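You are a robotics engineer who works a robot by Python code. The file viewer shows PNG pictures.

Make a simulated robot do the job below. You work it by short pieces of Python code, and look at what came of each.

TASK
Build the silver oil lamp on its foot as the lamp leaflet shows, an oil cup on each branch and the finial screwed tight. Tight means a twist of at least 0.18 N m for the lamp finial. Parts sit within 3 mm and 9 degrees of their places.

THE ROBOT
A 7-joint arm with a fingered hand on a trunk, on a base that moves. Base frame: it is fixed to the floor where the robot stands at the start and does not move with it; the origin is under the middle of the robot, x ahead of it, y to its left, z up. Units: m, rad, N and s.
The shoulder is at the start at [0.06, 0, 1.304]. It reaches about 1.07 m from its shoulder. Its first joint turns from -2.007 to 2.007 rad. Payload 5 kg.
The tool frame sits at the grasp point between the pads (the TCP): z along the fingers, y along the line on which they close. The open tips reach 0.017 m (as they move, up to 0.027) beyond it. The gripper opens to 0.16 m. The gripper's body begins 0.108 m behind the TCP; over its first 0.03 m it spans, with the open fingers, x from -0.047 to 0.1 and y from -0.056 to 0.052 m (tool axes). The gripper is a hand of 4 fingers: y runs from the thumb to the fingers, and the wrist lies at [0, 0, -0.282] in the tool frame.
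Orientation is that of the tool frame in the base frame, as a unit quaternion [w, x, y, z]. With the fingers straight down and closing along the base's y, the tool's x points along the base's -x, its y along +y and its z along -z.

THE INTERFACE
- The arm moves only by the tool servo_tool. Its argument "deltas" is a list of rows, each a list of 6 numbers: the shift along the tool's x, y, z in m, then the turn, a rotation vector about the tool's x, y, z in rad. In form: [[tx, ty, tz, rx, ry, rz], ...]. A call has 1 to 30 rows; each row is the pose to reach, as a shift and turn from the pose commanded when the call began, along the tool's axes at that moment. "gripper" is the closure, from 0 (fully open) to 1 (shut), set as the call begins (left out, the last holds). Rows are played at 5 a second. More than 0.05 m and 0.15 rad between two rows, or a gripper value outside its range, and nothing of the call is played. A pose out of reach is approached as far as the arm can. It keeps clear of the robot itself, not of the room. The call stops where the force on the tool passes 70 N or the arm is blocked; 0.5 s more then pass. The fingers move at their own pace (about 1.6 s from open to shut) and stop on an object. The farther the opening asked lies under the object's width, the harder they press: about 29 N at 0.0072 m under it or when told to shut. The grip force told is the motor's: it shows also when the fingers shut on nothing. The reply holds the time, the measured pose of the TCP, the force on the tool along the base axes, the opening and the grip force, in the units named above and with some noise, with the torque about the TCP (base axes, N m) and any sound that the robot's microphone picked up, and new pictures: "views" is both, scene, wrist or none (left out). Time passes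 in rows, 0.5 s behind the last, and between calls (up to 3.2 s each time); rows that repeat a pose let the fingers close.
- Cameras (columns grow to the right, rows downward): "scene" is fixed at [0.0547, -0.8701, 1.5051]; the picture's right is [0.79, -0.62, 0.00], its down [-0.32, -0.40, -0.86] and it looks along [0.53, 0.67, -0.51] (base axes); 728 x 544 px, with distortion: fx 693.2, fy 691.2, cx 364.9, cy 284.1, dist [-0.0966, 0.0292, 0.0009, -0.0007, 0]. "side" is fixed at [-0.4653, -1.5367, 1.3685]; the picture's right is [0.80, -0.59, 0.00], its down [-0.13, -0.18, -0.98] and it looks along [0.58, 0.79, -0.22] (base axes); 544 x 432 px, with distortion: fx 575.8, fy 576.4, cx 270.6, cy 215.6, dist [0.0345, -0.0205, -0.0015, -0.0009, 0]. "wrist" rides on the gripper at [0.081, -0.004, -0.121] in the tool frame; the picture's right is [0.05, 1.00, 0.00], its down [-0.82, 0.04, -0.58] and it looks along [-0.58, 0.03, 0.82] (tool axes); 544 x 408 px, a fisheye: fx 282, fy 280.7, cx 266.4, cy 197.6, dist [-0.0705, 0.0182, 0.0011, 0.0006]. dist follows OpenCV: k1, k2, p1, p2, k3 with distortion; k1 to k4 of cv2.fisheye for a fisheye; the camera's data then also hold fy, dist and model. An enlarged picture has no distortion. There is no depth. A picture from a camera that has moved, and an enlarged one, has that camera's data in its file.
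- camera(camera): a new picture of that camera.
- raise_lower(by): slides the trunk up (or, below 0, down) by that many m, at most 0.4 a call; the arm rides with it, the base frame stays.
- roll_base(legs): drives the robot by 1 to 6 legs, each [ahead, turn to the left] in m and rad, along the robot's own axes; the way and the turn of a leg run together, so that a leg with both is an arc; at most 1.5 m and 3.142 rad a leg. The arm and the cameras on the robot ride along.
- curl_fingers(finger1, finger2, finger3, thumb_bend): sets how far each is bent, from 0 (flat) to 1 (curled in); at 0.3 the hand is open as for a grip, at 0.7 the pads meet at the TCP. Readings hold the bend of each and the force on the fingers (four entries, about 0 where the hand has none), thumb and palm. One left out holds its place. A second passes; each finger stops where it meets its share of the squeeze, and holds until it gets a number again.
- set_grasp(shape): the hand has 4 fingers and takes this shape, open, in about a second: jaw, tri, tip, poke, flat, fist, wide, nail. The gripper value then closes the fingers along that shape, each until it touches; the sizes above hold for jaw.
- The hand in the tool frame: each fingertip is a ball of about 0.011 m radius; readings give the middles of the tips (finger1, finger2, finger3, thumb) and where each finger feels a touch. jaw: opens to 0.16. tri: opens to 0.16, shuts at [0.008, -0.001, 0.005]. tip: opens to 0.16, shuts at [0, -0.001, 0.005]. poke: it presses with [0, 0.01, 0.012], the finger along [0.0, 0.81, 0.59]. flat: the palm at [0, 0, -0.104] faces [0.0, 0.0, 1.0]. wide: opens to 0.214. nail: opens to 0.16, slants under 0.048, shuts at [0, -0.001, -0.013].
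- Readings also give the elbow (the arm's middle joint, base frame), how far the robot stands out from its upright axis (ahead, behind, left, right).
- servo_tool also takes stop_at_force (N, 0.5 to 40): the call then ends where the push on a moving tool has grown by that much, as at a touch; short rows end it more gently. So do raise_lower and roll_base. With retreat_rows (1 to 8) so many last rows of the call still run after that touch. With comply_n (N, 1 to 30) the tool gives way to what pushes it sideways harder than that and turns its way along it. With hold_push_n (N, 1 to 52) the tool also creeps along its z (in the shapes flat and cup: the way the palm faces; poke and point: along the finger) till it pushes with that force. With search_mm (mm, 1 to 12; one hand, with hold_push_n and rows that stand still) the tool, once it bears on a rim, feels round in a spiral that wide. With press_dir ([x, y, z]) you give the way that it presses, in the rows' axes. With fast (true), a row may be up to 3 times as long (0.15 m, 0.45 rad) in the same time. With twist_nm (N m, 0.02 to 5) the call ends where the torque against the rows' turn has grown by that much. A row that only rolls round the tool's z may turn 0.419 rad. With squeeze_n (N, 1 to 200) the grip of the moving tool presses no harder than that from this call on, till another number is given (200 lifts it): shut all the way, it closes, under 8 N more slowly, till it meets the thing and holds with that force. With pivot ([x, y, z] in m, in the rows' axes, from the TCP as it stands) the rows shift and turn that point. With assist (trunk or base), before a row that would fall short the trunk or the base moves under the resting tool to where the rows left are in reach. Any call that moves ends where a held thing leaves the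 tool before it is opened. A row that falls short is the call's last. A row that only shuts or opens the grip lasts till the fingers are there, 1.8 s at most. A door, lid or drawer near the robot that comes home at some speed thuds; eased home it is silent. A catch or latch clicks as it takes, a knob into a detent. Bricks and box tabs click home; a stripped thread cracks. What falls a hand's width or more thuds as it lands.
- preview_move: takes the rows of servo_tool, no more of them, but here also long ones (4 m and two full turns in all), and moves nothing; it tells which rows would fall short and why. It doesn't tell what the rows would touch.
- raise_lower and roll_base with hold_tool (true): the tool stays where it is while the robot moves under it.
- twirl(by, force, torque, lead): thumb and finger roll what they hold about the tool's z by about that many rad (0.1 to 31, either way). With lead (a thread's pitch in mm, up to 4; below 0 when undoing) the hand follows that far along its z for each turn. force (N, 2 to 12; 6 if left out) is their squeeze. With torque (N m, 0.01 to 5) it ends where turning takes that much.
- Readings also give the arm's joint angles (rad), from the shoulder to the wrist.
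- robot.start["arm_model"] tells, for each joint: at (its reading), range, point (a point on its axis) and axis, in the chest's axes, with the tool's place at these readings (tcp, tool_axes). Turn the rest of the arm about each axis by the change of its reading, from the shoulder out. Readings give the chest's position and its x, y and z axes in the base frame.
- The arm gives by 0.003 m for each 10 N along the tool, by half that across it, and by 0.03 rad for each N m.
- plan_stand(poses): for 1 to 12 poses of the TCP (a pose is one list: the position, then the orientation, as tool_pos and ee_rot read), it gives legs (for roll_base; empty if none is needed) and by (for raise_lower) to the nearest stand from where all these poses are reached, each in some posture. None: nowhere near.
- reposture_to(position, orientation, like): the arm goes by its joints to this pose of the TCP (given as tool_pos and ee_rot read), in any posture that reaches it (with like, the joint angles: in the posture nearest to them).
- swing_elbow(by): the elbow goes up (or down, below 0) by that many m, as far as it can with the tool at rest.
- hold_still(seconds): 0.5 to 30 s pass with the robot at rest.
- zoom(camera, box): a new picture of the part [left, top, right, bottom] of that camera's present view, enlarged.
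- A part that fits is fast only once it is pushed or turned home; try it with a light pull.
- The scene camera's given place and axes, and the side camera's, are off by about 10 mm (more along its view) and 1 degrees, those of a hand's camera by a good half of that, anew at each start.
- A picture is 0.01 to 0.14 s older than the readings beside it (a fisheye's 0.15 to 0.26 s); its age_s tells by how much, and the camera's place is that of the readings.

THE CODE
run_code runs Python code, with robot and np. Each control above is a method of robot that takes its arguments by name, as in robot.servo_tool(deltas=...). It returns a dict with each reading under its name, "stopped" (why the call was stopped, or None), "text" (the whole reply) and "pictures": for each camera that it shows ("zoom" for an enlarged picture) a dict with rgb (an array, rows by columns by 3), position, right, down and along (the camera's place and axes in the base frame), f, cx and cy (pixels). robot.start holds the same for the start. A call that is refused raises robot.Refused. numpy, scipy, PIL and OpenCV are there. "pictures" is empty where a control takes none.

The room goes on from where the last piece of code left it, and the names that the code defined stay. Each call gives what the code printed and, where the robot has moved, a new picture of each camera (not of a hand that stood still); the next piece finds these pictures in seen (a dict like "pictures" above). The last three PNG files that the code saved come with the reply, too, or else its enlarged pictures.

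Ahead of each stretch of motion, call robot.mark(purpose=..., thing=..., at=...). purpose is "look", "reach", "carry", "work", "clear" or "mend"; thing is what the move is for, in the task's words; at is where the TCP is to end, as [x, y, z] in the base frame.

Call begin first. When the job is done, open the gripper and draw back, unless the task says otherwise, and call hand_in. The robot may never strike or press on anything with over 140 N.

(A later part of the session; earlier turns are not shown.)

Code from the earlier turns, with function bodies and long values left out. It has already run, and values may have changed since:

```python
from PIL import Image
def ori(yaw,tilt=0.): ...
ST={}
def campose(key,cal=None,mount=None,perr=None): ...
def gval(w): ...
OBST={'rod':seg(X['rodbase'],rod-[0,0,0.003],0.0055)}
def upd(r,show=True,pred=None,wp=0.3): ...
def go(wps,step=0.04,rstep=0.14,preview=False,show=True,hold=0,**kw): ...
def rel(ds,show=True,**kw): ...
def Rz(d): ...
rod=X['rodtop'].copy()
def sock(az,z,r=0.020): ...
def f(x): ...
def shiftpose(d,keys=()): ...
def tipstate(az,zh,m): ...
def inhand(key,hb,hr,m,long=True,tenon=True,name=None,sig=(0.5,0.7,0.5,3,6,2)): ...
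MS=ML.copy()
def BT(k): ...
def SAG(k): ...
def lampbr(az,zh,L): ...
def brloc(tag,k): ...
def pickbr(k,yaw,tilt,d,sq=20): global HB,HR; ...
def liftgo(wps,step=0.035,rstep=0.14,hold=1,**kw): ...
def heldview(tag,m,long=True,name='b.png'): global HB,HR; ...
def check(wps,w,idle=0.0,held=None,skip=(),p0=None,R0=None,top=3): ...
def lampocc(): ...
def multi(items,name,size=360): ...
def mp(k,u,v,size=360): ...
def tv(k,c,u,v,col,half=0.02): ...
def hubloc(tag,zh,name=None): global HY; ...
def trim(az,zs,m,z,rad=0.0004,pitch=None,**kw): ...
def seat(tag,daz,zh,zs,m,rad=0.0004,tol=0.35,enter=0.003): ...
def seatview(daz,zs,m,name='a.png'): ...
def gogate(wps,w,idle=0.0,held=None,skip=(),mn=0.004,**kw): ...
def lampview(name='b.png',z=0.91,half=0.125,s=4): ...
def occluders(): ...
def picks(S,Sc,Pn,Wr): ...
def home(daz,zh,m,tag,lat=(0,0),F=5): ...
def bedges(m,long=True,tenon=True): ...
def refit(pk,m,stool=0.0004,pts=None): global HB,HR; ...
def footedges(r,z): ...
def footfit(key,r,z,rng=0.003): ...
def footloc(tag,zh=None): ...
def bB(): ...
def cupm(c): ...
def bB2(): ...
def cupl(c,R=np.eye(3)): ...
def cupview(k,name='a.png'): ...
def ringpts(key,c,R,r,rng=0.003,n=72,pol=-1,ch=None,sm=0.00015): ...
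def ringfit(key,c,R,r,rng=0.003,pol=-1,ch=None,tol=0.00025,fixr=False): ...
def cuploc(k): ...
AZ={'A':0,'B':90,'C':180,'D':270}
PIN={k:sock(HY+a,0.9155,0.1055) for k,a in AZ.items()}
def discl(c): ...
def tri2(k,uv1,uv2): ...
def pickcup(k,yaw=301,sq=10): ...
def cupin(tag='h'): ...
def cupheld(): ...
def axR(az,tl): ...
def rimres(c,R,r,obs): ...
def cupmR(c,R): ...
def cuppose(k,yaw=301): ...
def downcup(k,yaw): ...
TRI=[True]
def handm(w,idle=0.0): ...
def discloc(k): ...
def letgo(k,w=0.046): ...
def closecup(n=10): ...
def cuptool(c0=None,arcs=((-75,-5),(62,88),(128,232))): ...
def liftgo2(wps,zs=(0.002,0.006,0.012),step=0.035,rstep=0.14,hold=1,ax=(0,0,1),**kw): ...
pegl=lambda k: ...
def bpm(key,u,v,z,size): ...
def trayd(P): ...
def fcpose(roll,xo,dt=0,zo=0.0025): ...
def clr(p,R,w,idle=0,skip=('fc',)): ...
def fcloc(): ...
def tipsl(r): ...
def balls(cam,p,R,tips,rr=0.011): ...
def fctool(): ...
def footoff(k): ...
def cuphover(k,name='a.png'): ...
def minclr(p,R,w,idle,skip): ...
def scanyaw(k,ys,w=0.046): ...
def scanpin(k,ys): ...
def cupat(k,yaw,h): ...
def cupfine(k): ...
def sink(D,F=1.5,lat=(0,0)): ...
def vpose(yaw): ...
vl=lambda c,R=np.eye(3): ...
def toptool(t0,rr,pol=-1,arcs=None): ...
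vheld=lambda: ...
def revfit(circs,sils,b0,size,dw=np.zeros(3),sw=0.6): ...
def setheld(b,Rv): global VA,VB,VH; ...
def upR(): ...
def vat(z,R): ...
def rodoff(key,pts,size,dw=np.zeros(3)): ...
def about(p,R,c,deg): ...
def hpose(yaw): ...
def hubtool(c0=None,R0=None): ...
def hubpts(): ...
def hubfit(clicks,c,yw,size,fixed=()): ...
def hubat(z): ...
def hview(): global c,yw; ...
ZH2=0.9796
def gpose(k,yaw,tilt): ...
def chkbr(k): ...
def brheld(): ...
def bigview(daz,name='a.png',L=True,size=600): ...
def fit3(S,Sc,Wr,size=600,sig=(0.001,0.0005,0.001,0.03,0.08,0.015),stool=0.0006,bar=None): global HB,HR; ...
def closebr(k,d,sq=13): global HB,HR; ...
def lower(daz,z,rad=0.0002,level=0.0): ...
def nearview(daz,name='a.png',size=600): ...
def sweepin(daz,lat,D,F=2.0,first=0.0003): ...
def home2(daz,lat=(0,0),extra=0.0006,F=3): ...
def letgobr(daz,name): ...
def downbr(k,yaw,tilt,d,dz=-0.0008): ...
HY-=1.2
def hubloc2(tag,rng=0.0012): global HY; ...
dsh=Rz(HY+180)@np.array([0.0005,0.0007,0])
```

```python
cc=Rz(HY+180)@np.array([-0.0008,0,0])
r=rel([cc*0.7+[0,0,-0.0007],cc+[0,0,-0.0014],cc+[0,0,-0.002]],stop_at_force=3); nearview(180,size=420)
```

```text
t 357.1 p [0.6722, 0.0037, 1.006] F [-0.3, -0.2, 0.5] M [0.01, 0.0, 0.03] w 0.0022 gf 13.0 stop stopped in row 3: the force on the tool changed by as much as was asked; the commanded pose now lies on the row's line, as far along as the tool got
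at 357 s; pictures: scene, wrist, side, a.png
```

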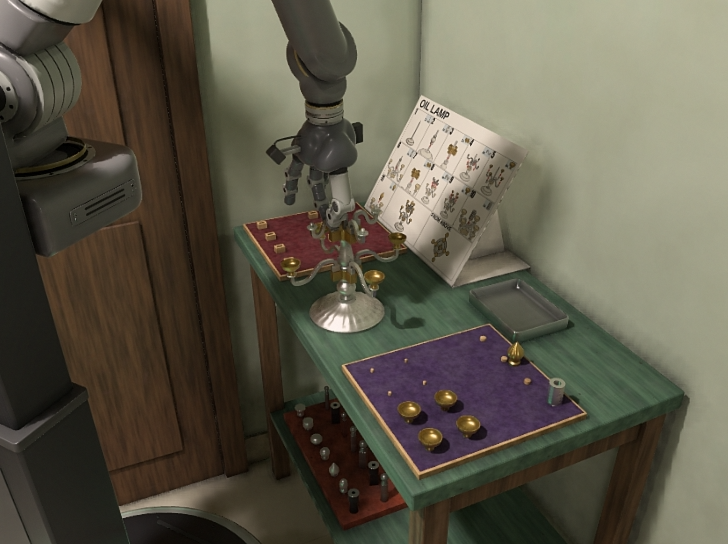

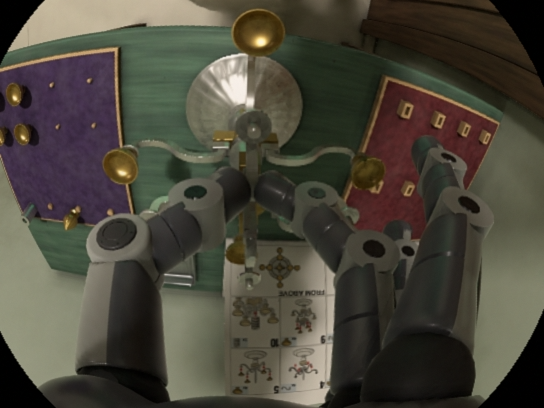

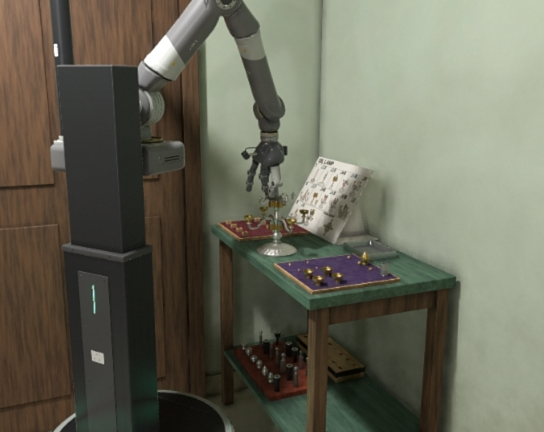

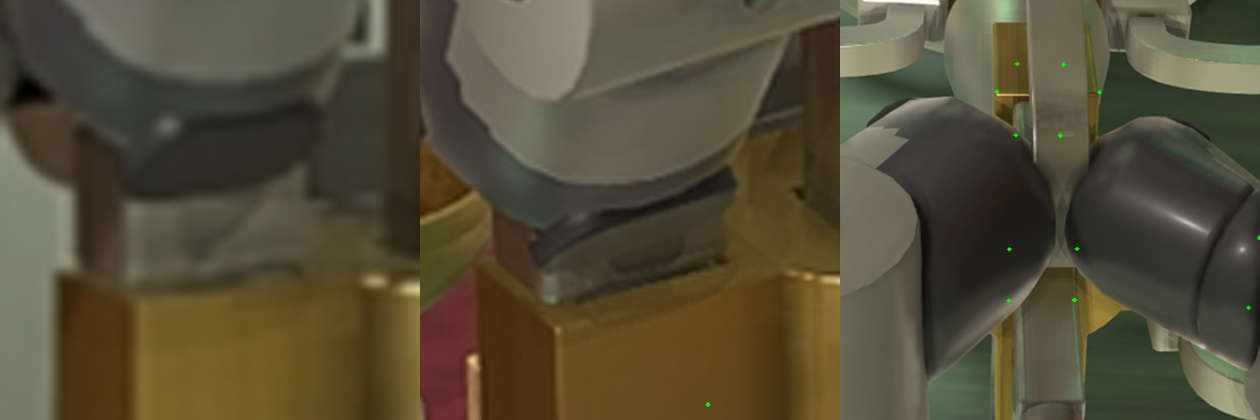

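```python
r=letgobr(180,'SC')
TRI[0]=True
for k,a in AZ.items(): PIN[k.lower()]=sock(HY+a,0.9952,0.0642)
CUPH=np.array([0.0072,-0.0015,0.0018]); CUPF=np.array([0,0,0.022])
for k in ('c6','c8','c5','c7'): print(k,end=': '); scanyaw(k,range(250,400,12))
for k in 'bacd': print(k,end=': '); scanpin(k,range(180,400,12))
TRI[0]=False
```

```text
t 358.6 p [0.6724, 0.0036, 1.0057] F [-0.17, -0.03, 0.58] M [0.01, 0.03, 0.0] w 0.0258 gf 0.1 stop None 
   vs commanded [ 0.1957 -0.1029 -0.3534] [-0.  0.  0.]
c6: 250 -6 c5 | 262 -2 c5 | 274 2 c5 | 286 8 c7 | 298 7 c7 | 310 4 c8 | 322 -2 c8 | 334 -4 c8 | 346 -3 c8 | 358 0 c8 | 370 7 c8 | 382 -0 c5 | 394 -7 c5 | 
c8: 250 -6 c7 | 262 -2 c7 | 274 2 c7 | 286 5 c6 | 298 -2 c6 | 310 -8 c6 | 322 -8 c6 | 334 -4 c6 | 346 -4 c6 | 358 -5 c6 | 370 -3 c6 | 382 -1 c7 | 394 -7 c7 | 
c5: 250 -3 c6 | 262 -7 c6 | 274 -6 c6 | 286 -1 c6 | 298 6 c6 | 310 4 c7 | 322 -2 c7 | 334 -5 c7 | 346 -3 c7 | 358 -0 c7 | 370 7 c7 | 382 7 c8 | 394 6 c6 | 
c7: 250 -4 c8 | 262 -7 c8 | 274 -6 c8 | 286 -1 c8 | 298 -3 c5 | 310 -8 c5 | 322 -15 c6 | 334 -7 c6 | 346 -5 c5 | 358 -6 c5 | 370 -3 c5 | 382 4 c5 | 394 6 c8 | 
b: 180 -10 rod | 192 -3 rod | 204 1 SB | 216 5 SB | 228 9 SB | 240 7 SA | 252 13 SB | 264 13 SB | 276 13 SB | 288 11 SB | 300 7 SB | 312 3 SB | 324 -0 SB | 336 -7 rod | 348 -8 rod | 360 -1 rod | 372 7 SB | 384 11 SB | 396 12 SB | 
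a: 180 12 SA | 192 12 SA | 204 9 SA | 216 5 SA | 228 1 SA | 240 -3 rod | 252 -9 rod | 264 -6 rod | 276 4 rod | 288 10 SA | 300 12 SA | 312 12 SA | 324 12 SA | 336 8 SA | 348 5 SA | 360 2 SA | 372 -0 SA | 384 1 SA | 396 1 SA | 
c: 180 2 SC | 192 -0 SC | 204 0 SC | 216 1 SC | 228 -6 rod | 240 -12 rod | 252 -5 rod | 264 -9 rod | 276 -8 rod | 288 -0 SC | 300 3 SC | 312 7 SC | 324 5 SB | 336 11 SB | 348 13 SC | 360 13 SC | 372 13 SC | 384 9 SC | 396 5 SC | 
d: 180 -1 rod | 192 7 SD | 204 12 SD | 216 12 SD | 228 12 SD | 240 11 SD | 252 7 SD | 264 3 SD | 276 1 SD | 288 -0 SD | 300 1 SD | 312 -1 SD | 324 -10 rod | 336 -10 rod | 348 -6 rod | 360 -10 rod | 372 -3 rod | 384 2 SD | 396 5 SD |
at 359 s; pictures: scene, wrist, side, b.png
```

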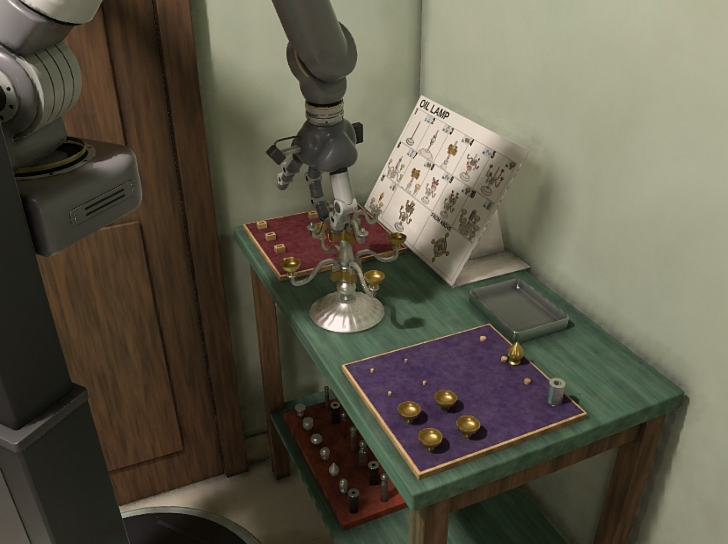

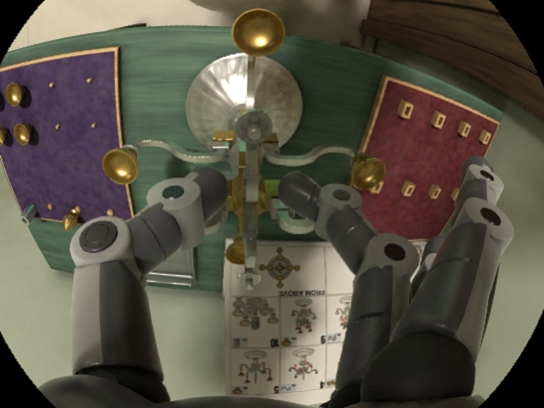

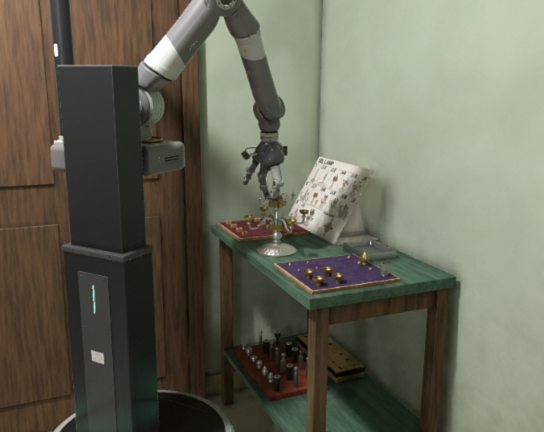

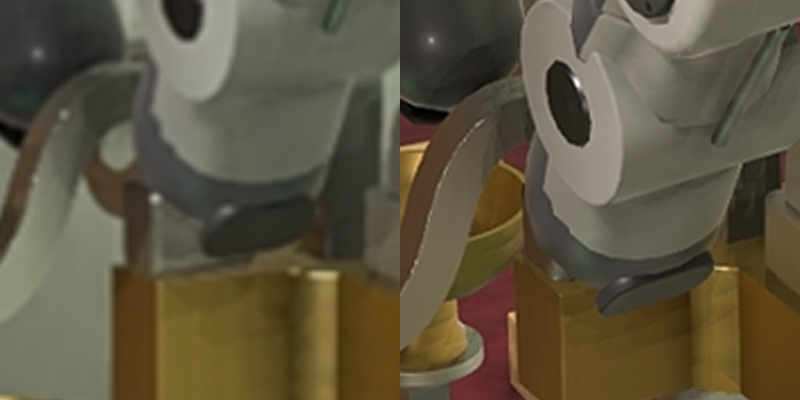

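```python
G,Rg=cuppose('c6',291); p0=ST['p'].copy(); R0=ST['R'].copy()
wps=[(p0+[-0.002,0,0.03],R0),(p0+[-0.015,-0.025,0.06],ori(345,3)),(np.array([0.63,-0.15,1.05]),ori(320)),(G+[-0.003,0.03,0.11],ori(295)),(G+[0,0,0.05],Rg)]
robot.mark(purpose='reach',thing='oil cup',at=[float(a) for a in G])
r=gogate(wps,0.026,0.0)
TRI[0]=True; print(minclr(ST['p'],ST['R'],0.16,0,()))
r=upd(robot.set_grasp(shape='tri'))
r=go([(G+[0,0,0.028],Rg)],step=0.005,hold=2,gripper=gval(0.044),squeeze_n=16); print(r['fingertips'])
cuploc('c6'); cupview('c6'); lampview('b.png',z=0.97,half=0.125)
```

```text
check: SC 7mm @0.00 [ 0.    -0.024  0.004]; SD 13mm @0.00 [ 0.    -0.024  0.004]; SB 15mm @0.00 [0.    0.024 0.005]
t 362.0 p [0.6493, -0.3239, 0.8885] F [-0.7, -0.3, -0.6] M [0.02, -0.01, -0.05] w 0.0258 gf 0.1 stop None 
   vs commanded [-0.9558  1.8563  2.0348] [ 0.0017 -0.0086  0.0065]
   q [1.45, 0.972, 0.305, 1.696, -0.649, 0.63, -0.942]
(np.float64(0.036404922559127195), 'c7')
t 362.9 p [0.6493, -0.3238, 0.8886] F [0.1, -0.3, -0.3] M [0.02, 0.03, 0.02] w 0.1598 gf 0.1 stop None 
t 365.2 p [0.6496, -0.3264, 0.863] F [0.19, 0.29, 0.05] M [-0.02, -0.01, 0.01] w 0.0474 gf 4.8 stop None 
   vs commanded [ 0.7717 -0.8665 -1.4438] [-0.0003  0.0051 -0.0011]
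   q [1.428, 1.03, 0.281, 1.653, -0.654, 0.618, -0.925]
[[0.03, 0.0308, 0.0065], [0.0006, 0.0303, 0.0064], [-0.0304, 0.1235, -0.0142], [0.0003, -0.0387, 0.0035]]
  cup c6 seen off by [-0.43 -0.83  0.  ] r 17.12 n 72
at 365 s; pictures: scene, wrist, side, a.png, b.png
```

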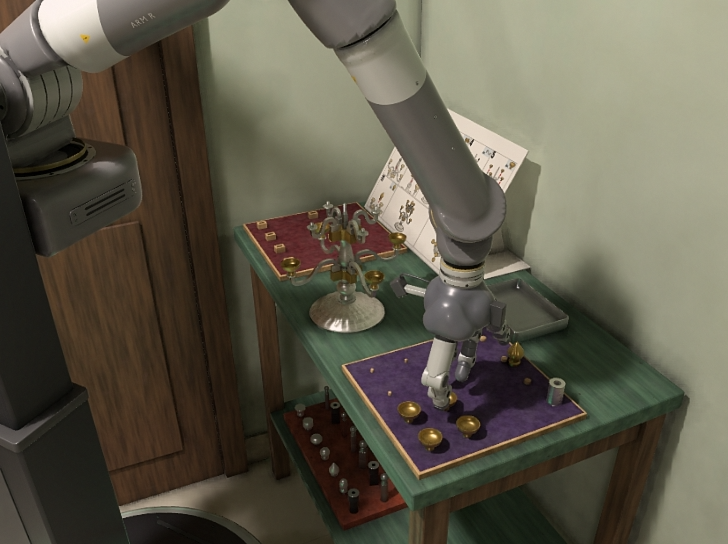

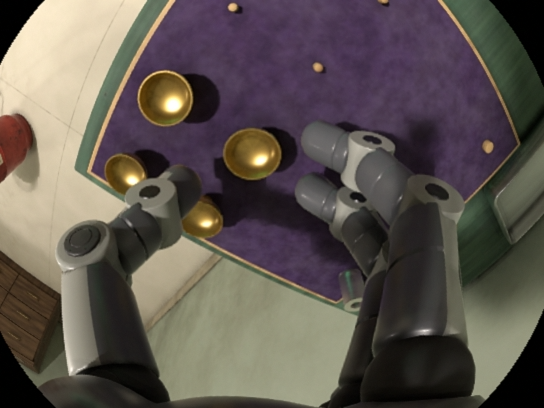

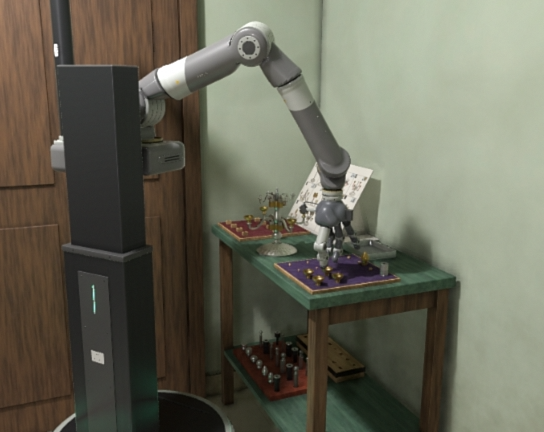

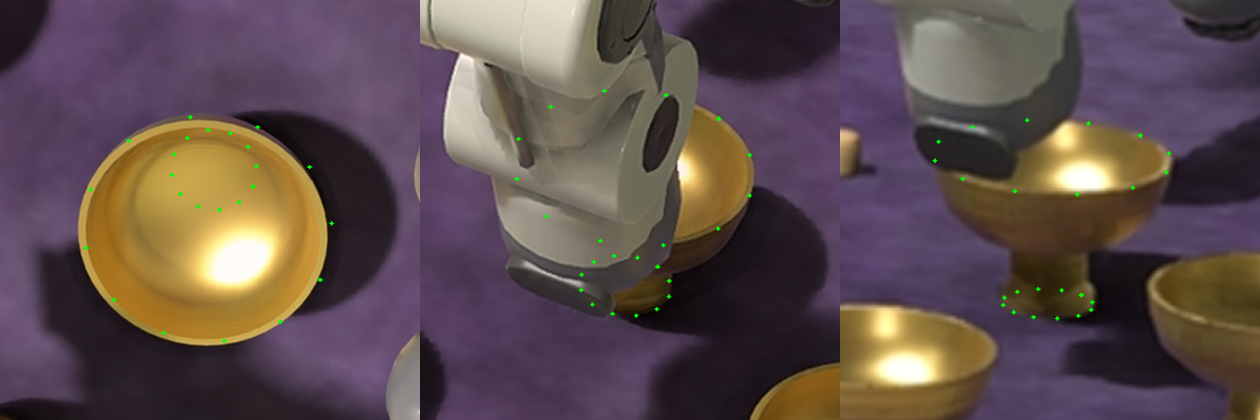

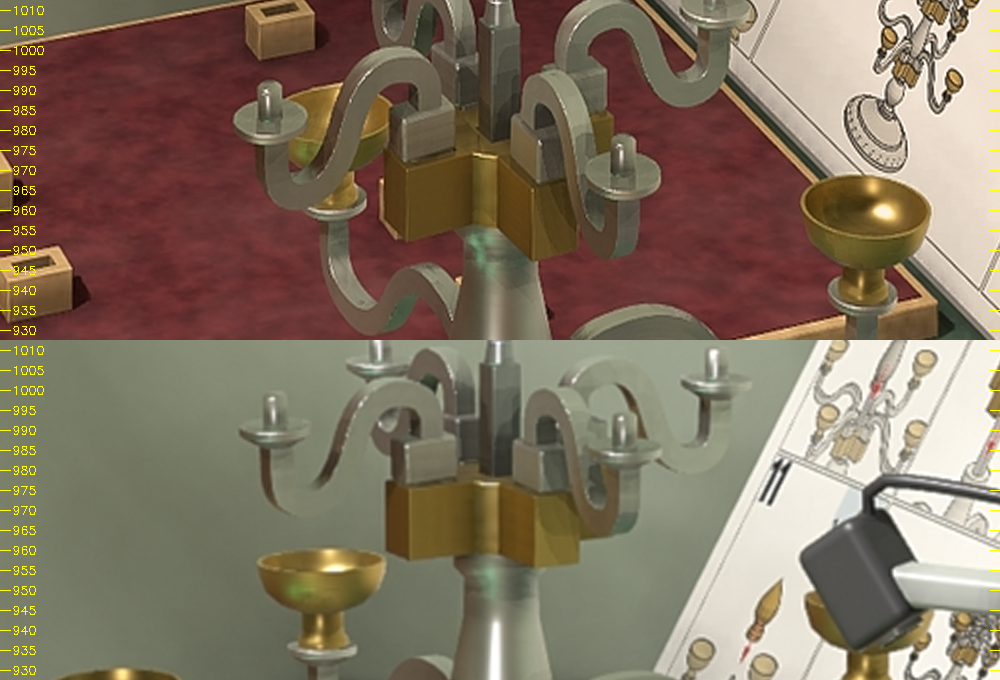

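```python
items=[(cam,PIN[k]+[0,0,0.003],0.014,discl(PIN[k])) for cam in ('scene','side') for k in 'abcd']
multi(items,'a.png',size=350)
```

```text
at 365 s; pictures: none, as the robot has not moved
```

View a.png

```text
The path a.png is not an absolute path, it should start with `/`. Maybe you meant /a.png?
```

```python
im=np.array(Image.open('a.png')); Image.fromarray(np.vstack([im[:,:1400],im[:,1400:]])).save('b.png')
import os; print(os.getcwd())
```

```text
/workdir/runs/start0
at 365 s; pictures: b.png
```

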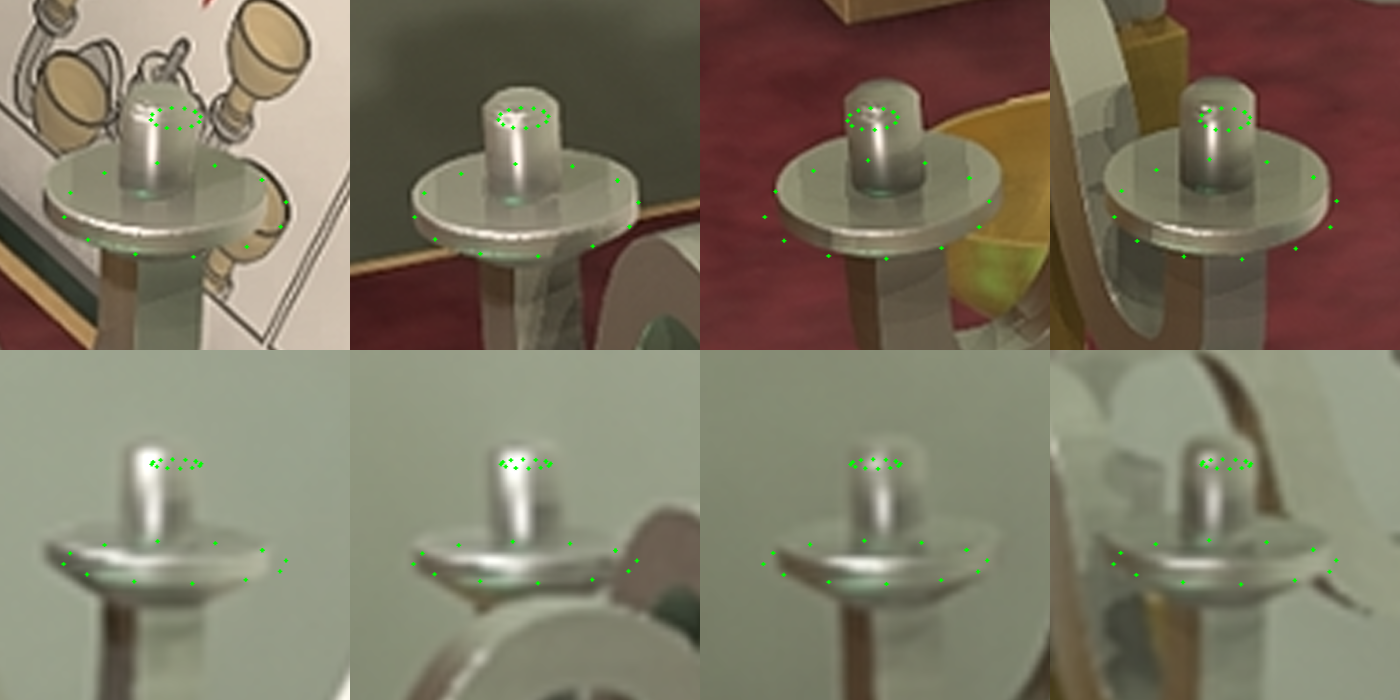

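```python
def tri3(obs,size):
    A=[];b=[]
    for key,u,v in obs:
        n=mp(key,u,v,size); C,R=campose(key); d=R@np.r_[n,1]; d/=np.linalg.norm(d); Pm=np.eye(3)-np.outer(d,d); A.append(Pm); b.append(Pm@C)
    return np.linalg.solve(sum(A),sum(b))
sc={'a':(155,187),'b':(526,193),'c':(889,182),'d':(1216,179)}
si={'a':(157,546),'b':(526,549),'c':(888,545),'d':(1219,541)}
for i,k in enumerate('abcd'):
    P=tri3([('msc%d'%i,*sc[k]),('msi%d'%(i+4),si[k][0]+1400,si[k][1]-350)],350)
    print(k,P.round(4),((P-PIN[k])*1000).round(1),'radius %.1f az %.1f'%(np.linalg.norm(P[:2]-rod[:2])*1000,np.degrees(np.arctan2(*(P[:2]-rod[:2])[::-1]))), 'at z .9965',((bpm('msc%d'%i,*sc[k],0.9965,350)-PIN[k])*1000).round(1))
```

```text
a [ 0.7634 -0.0081  0.996 ] [0.4 2.9 0.8] radius 64.2 az -6.1 at z .9965 [-0.3  2.1  1.3]
b [0.7102 0.0633 0.996 ] [0.9 1.1 0.8] radius 65.4 az 80.6 at z .9965 [0.2 0.2 1.3]
c [0.6389 0.0106 0.9959] [2.7 2.1 0.7] radius 61.9 az 168.9 at z .9965 [2.1 1.2 1.3]
d [ 0.6913 -0.0618  0.9963] [1.5 2.9 1.1] radius 61.2 az -97.8 at z .9965 [1.1 2.6 1.3]
at 365 s; pictures: none, as the robot has not moved
```

```python
for i,k in enumerate('abcd'):
    PIN[k]=bpm('msc%d'%i,*sc[k],0.9969,350); print(k,PIN[k].round(4))
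scanpin('b',range(240,310,10))
t,rad=downcup('c6',291)
cupview('c6')
```

```text
a [ 0.7621 -0.0096  0.9969]
b [0.709  0.0617 0.9969]
c [0.6377 0.009  0.9969]
d [ 0.6904 -0.0627  0.9969]
240 8 SA | 250 14 SB | 260 14 SB | 270 14 SB | 280 14 SB | 290 12 SB | 300 8 SB | 
  cup c6 seen off by [-0.43 -0.83  0.  ] r 17.12 n 72
t 366.9 p [0.648, -0.3267, 0.8358] F [0.6, 1.0, 0.2] M [-0.03, -0.02, 0.0] w 0.0444 gf 0.0 stop None 
   vs commanded [-0.6567 -1.2649 -1.2176] [-0.0008  0.0054 -0.0022]
   q [1.414, 1.086, 0.262, 1.627, -0.654, 0.581, -0.908]
  cup in tool [ 7.66 -1.69  2.  ] r 16.96 -> by size [ 7.24 -1.71  2.68] n 68/68
at 367 s; pictures: scene, wrist, side, a.png
```

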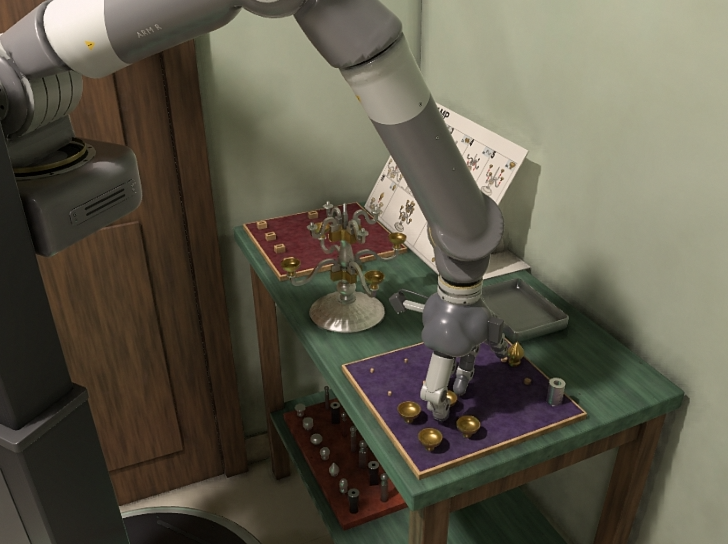

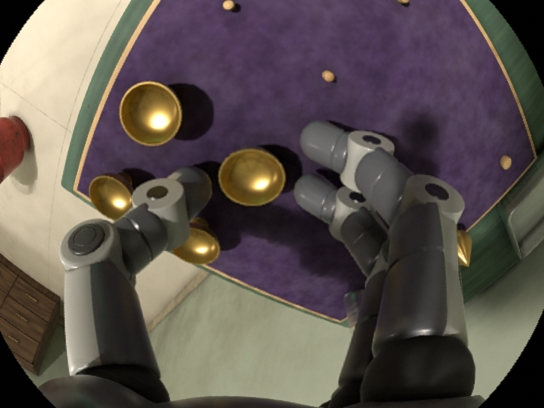

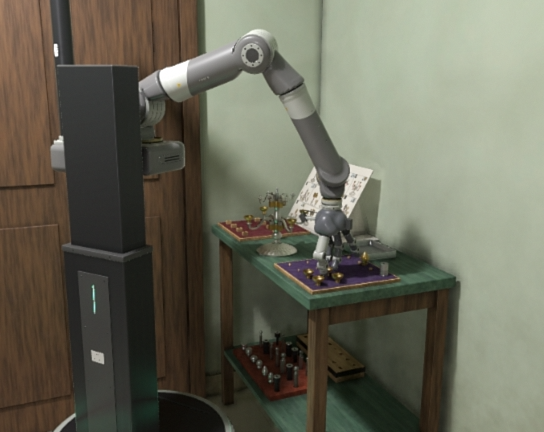

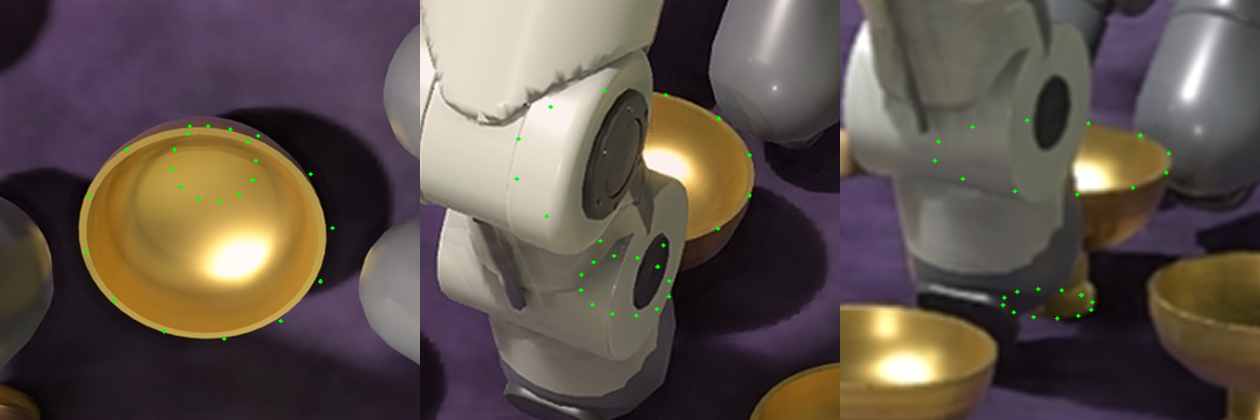

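```python
r=closecup()
t,rad=cuptool()
cupview('c6')
```

```text
t 369.8 p [0.6484, -0.3268, 0.8361] F [-0.07, -0.1, -0.03] M [0.03, -0.03, -0.01] w 0.0219 gf 5.1 stop None 
   vs commanded [ 0.1985 -0.4582 -0.0354] [-0.0003 -0.0003  0.0001]
[[0.0308, 0.0163, 0.0058], [0.0002, 0.0223, 0.0058], [-0.0299, 0.0965, 0.0032], [0.0002, -0.0235, 0.0046]] [1.8, 2.3, 0.0, 0.0, 4.0, 0.0] [[0.0232, 0.0107, 0.0025], [0.0026, 0.014, 0.0043], None, [0.0045, -0.0146, 0.0021]]
  cup in tool [ 8.35 -0.86  2.  ] r 17.57 -> by size [10.54 -0.79 -1.57] n 51/68
at 370 s; pictures: scene, wrist, side, a.png
```

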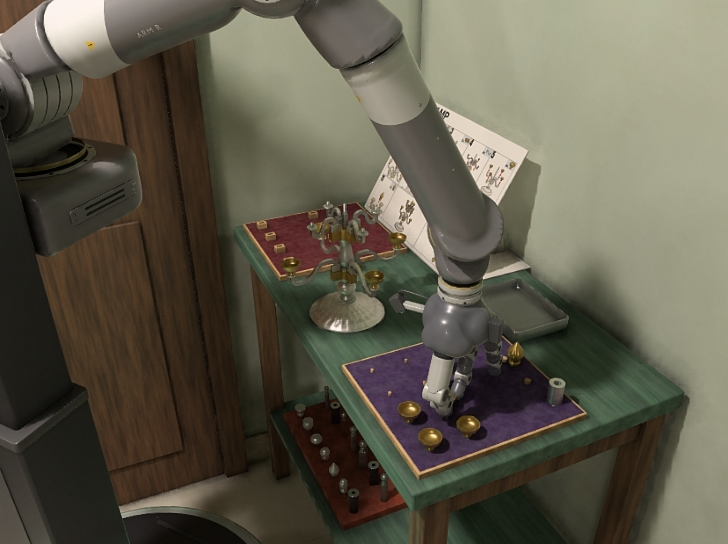

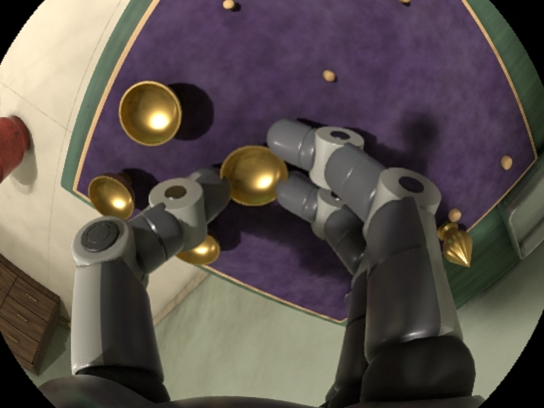

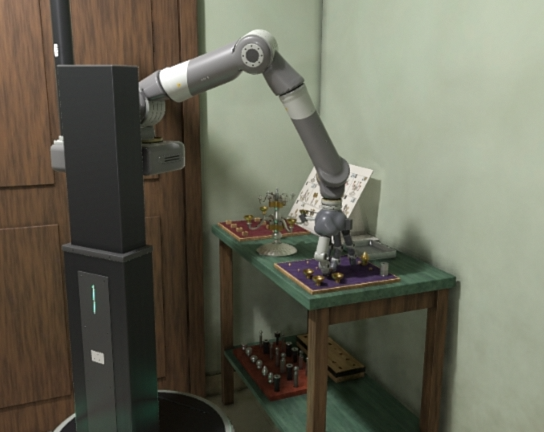

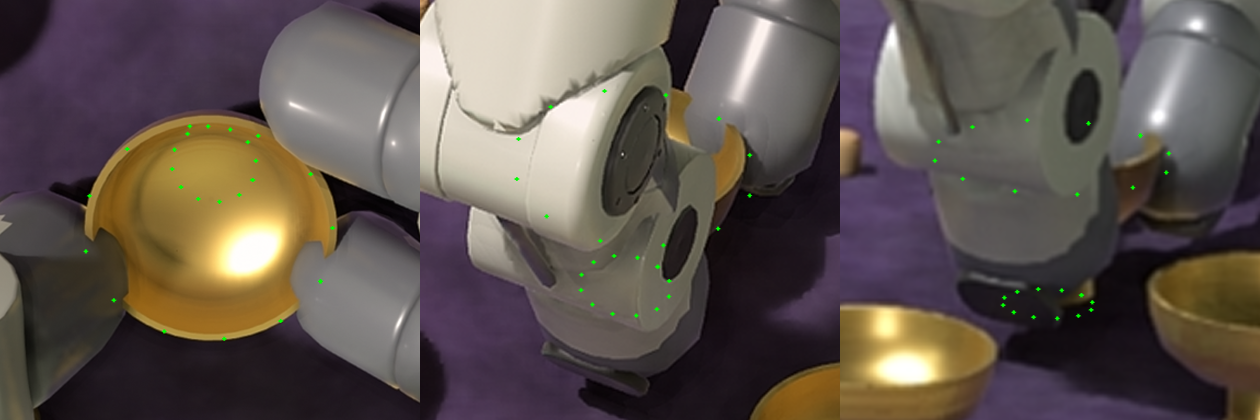

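```python
CUPH=np.array([0.0078,-0.001,0.001]); OBST.pop('c6',None)
G,Rg=cupat('b',270,0.0145); print(G)
p=ST['p'].copy()
wps=[(p+[0,0.005,0.07],ori(290)),(np.array([0.662,-0.235,1.02]),ori(284)),(np.array([0.683,-0.12,1.072]),ori(276)),(np.array([G[0]-0.004,0.01,1.072]),ori(270)),(G+[0,-0.008,0.028],Rg),(G+[0,0,0.012],Rg),(G,Rg)]
print(check(wps,0.027,0.1,cupheld(),()))
robot.mark(purpose='carry',thing='oil cup',at=[float(a) for a in G])
r=liftgo2(wps,squeeze_n=4)
print(r['fingertips'],r['finger forces'])
t,rad=cuptool()
cuphover('b')
```

```text
[0.71   0.0539 1.0344]
  check: top 3mm @0.00 [ 0.008 -0.001  0.018]; SB 5mm @0.99 [ 0.008 -0.001  0.018]; c7 17mm @0.00 [ 0.    -0.046 -0.014]
0.003496300462450419
t 374.5 p [0.7095, 0.0528, 1.0356] F [-0.3, -1.2, -0.8] M [-0.04, 0.01, 0.01] w 0.0203 gf 2.9 stop None 
   vs commanded [-0.1172 -1.3187  0.6953] [ 0.0019 -0.0031  0.0003]
   q [0.829, 0.52, 0.412, 2.08, -0.536, 0.702, 0.087]
[[0.0308, 0.0163, 0.0058], [0.0002, 0.0223, 0.0058], [-0.0301, 0.1094, -0.0027], [0.0002, -0.0235, 0.0046]] [1.5, 2.0, 0.0, 0.0, 3.0, 0.0]
  cup in tool [ 8.38 -0.83  2.  ] r 17.30 -> by size [ 9.44 -0.79  0.27] n 45/68
  foot-pin [-0.01 -0.88 15.  ] lateral 0.49
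at 375 s; pictures: scene, wrist, side, a.png
```

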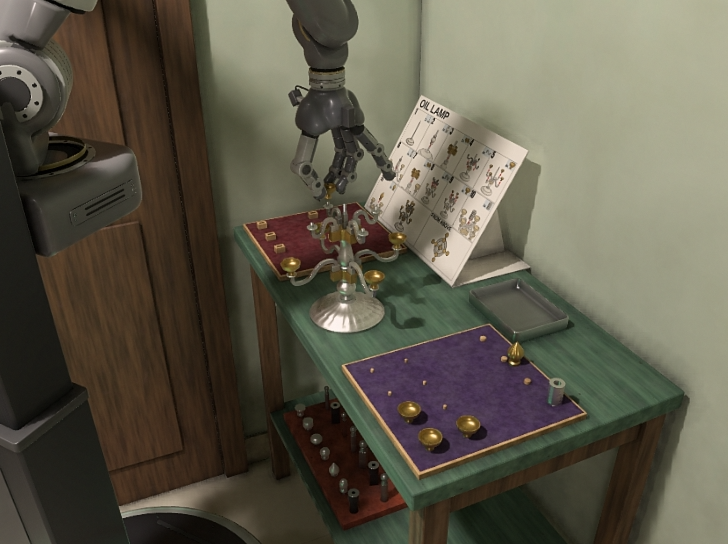

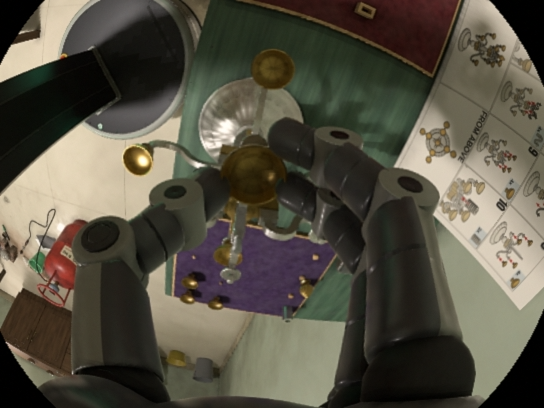

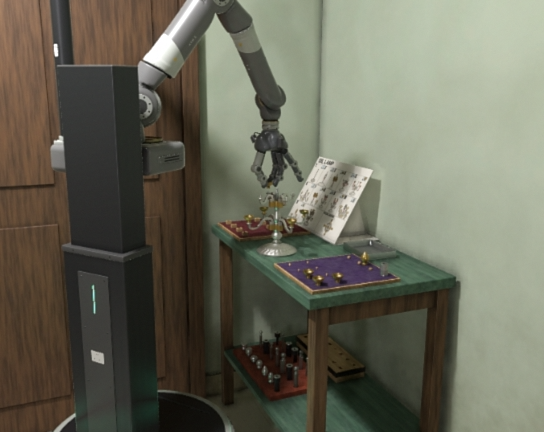

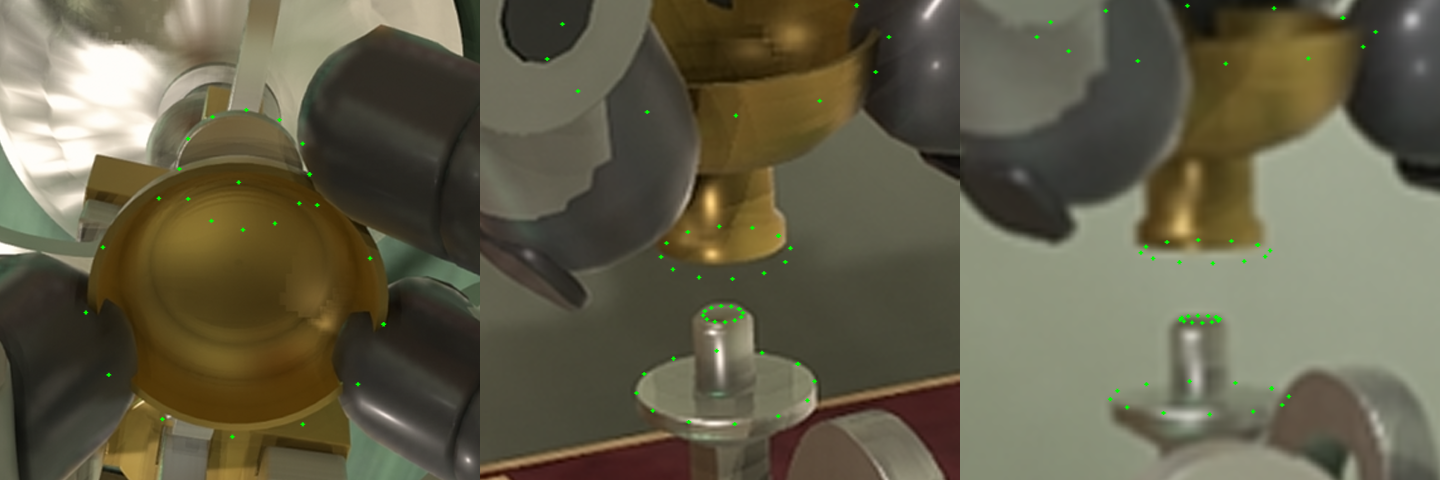

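```python
CUPH=np.array([0.0084,-0.0008,-0.0003])
r=rel([[0,0,-0.003],[0,0,-0.0058]]); cupfine('b')
```

```text
t 375.2 p [0.7098, 0.0546, 1.0283] F [0.8, -0.2, 0.5] M [0.04, 0.01, -0.02] w 0.0203 gf 2.8 stop None 
   vs commanded [ 0.1171  1.3533 -0.524 ] [ 0.0004 -0.0002 -0.0003]
  foot-pin model [ 0.25  0.4  10.24] in tool [  0.43   0.28 -10.24] lateral -0.03
at 375 s; pictures: scene, wrist, side, b.png
```

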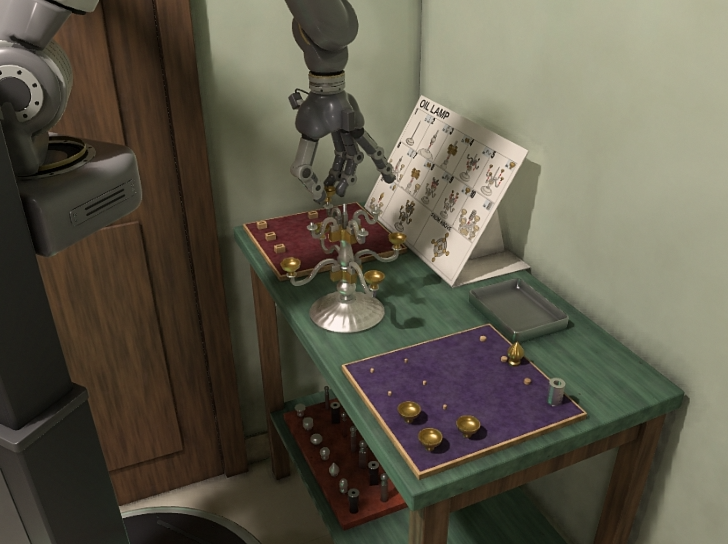

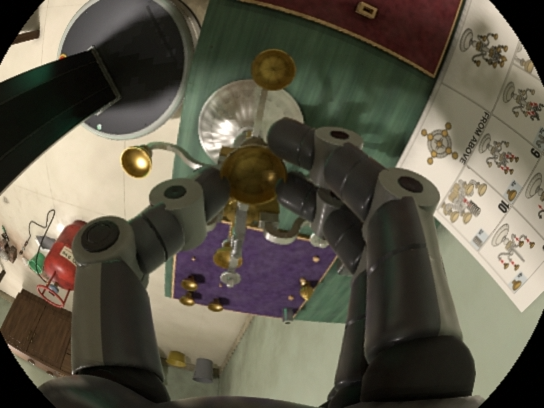

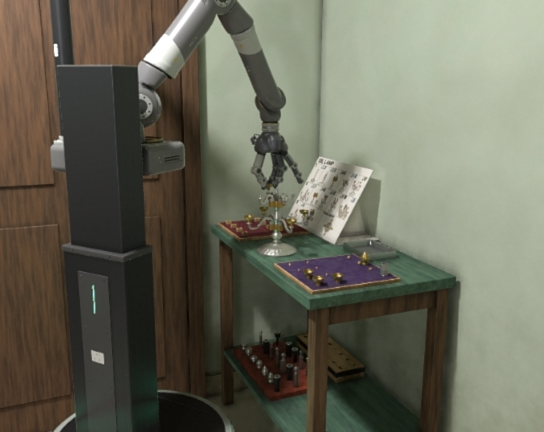

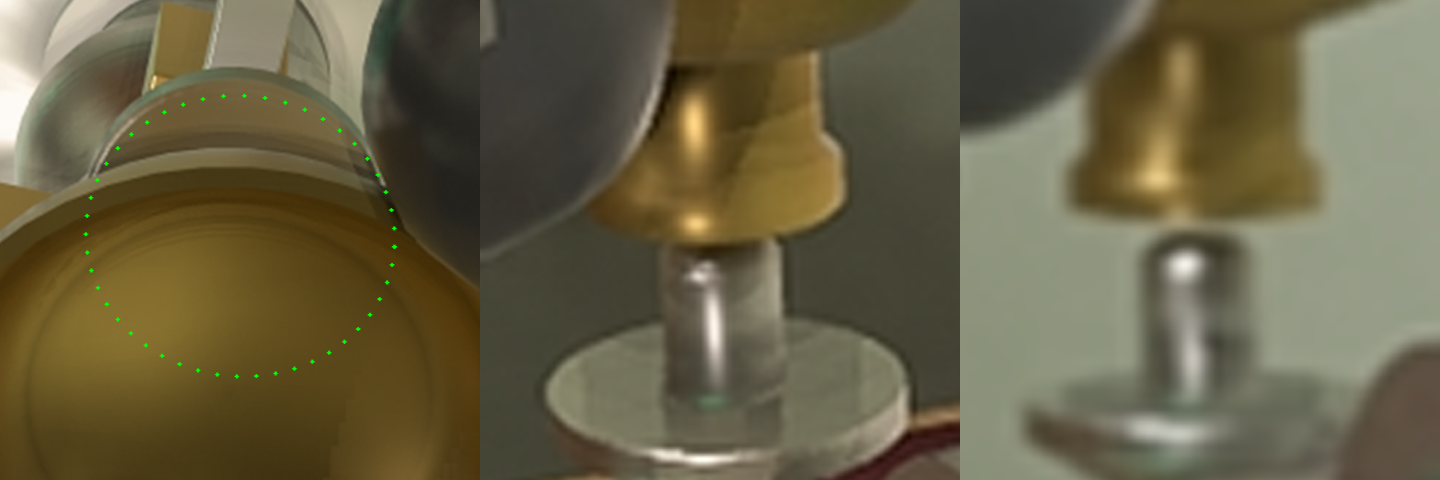

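```python
r=sink(0.0115,lat=(0.4,0.1)); print(r['finger forces']); cupfine('b')
```

```text
t 377.8 p [0.7117, 0.0532, 1.0181] F [0.1, 0.4, 0.6] M [-0.02, -0.01, -0.01] w 0.0203 gf 2.9 stop None 
   vs commanded [ 1.1429 -0.6344  1.1342] [ 0.0007 -0.0009  0.0003]
[1.6, 2.0, 0.0, 0.0, 3.0, 0.1]
  foot-pin model [ 1.24  0.2  -0.69] in tool [0.2  1.23 0.69] lateral 0.90
at 378 s; pictures: scene, wrist, side, b.png
```

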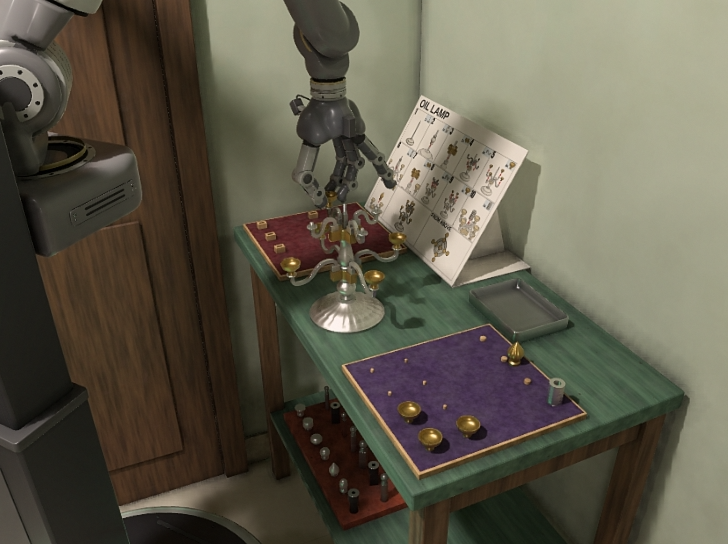

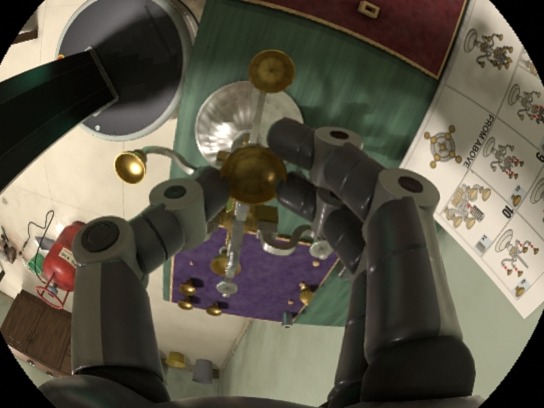

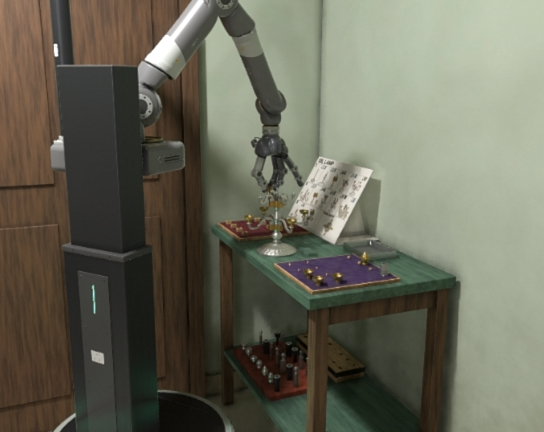

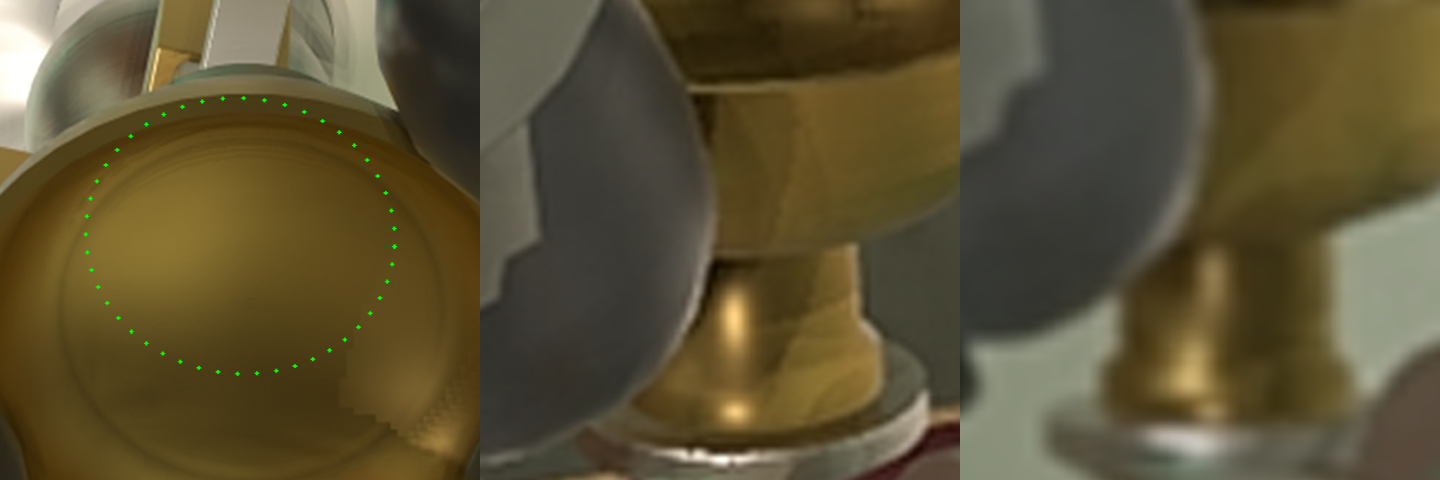

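```python
scanyaw('c8',range(270,340,10)); scanyaw('c5',range(180,340,15)); scanyaw('c7',range(180,340,15))
scanpin('a',range(150,420,15)); scanpin('c',range(150,420,15)); scanpin('d',range(80,420,15))
```

```text
270 0 c7 | 280 6 c7 | 290 13 c7 | 300 20 c7 | 310 26 c7 | 320 22 c7 | 330 18 c7 | 
180 -5 c7 | 195 -0 c7 | 210 6 c8 | 225 -12 c8 | 240 -10 c8 | 255 11 c8 | 270 26 pegc4 | 285 19 c7 | 300 10 c7 | 315 1 c7 | 330 -4 c7 | 
180 1 c5 | 195 4 c8 | 210 -5 c8 | 225 -10 c8 | 240 -8 c8 | 255 -5 c8 | 270 -7 c8 | 285 -2 c8 | 300 -4 c5 | 315 -9 c5 | 330 -7 c5 | 
150 5 SD | 165 11 SA | 180 12 SA | 195 11 SA | 210 6 SA | 225 1 SA | 240 -4 rod | 255 -10 rod | 270 -2 rod | 285 8 SA | 300 11 SA | 315 12 SA | 330 10 SA | 345 5 SA | 360 2 SA | 375 -0 SA | 390 1 SA | 405 -1 rod | 
150 9 SC | 165 5 SC | 180 1 SC | 195 -1 SC | 210 1 SC | 225 -3 rod | 240 -13 rod | 255 -4 rod | 270 -11 rod | 285 -2 rod | 300 2 SC | 315 7 SC | 330 6 SB | 345 11 SC | 360 11 SC | 375 10 SC | 390 5 SC | 405 0 SC | 
80 11 SD | 95 11 SD | 110 9 SD | 125 4 SD | 140 -1 SD | 155 -9 rod | 170 -9 rod | 185 2 rod | 200 10 SD | 215 12 SD | 230 12 SD | 245 8 SD | 260 4 SD | 275 0 SD | 290 -1 SD | 305 2 SD | 320 -7 rod | 335 -12 rod | 350 -7 rod | 365 -10 rod | 380 -1 SD | 395 3 SD | 410 8 SD | 
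at 378 s; pictures: none, as the robot has not moved
```

```python
r=letgo('b')
G,Rg=cuppose('c8',305); H=G+[0,0,0.028]; p=ST['p'].copy()
wps=[(p+[0,0,0.02],ST['R']),(p+[-0.003,-0.005,0.048],ori(271)),(np.array([0.69,-0.03,1.072]),ori(277)),(np.array([0.67,-0.16,1.05]),ori(288)),(np.array([H[0]+0.005,H[1]+0.04,0.93]),ori(302)),(H+[0,0,0.02],Rg),(H,Rg)]
robot.mark(purpose='reach',thing='oil cup',at=[float(a) for a in G])
r=gogate(wps,0.046,0.0,skip=('Kb',),mn=0.004)
multi([(c,PIN['b']+[0,0,0.012],0.025,cupl(PIN['b']+[0,0,0.022])) for c in ('scene','side')],'b.png',size=400)
c=cuploc('c8'); cupview('c8')
```

```text
t 379.3 p [0.7115, 0.0532, 1.0179] F [0.0, -0.02, 0.29] M [0.01, 0.0, 0.0] w 0.0447 gf 0.1 stop None 
   vs commanded [ 0.4047 -0.3356  0.3786] [-0.0001  0.0001 -0.0001]
[[0.03, 0.0327, 0.0068], [-0.0006, 0.0334, 0.0074], [-0.0305, 0.1247, -0.0132], [0.0, -0.0341, 0.004]]
  check: c8 21mm @0.99 [ 0.    -0.036  0.004]; SB 23mm @0.00 [ 0.    -0.036  0.004]; rod 30mm @0.25 [0.03  0.034 0.005]
t 383.2 p [0.6312, -0.3859, 0.8657] F [-1.1, -0.4, -0.5] M [0.0, -0.02, 0.02] w 0.0449 gf 0.1 stop None 
   q [1.557, 1.089, 0.349, 1.534, -0.737, 0.723, -1.281]
  cup c8 seen off by [ 0.24 -0.93  0.  ] r 17.12 n 71
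at 383 s; pictures: scene, wrist, side, b.png, a.png
```

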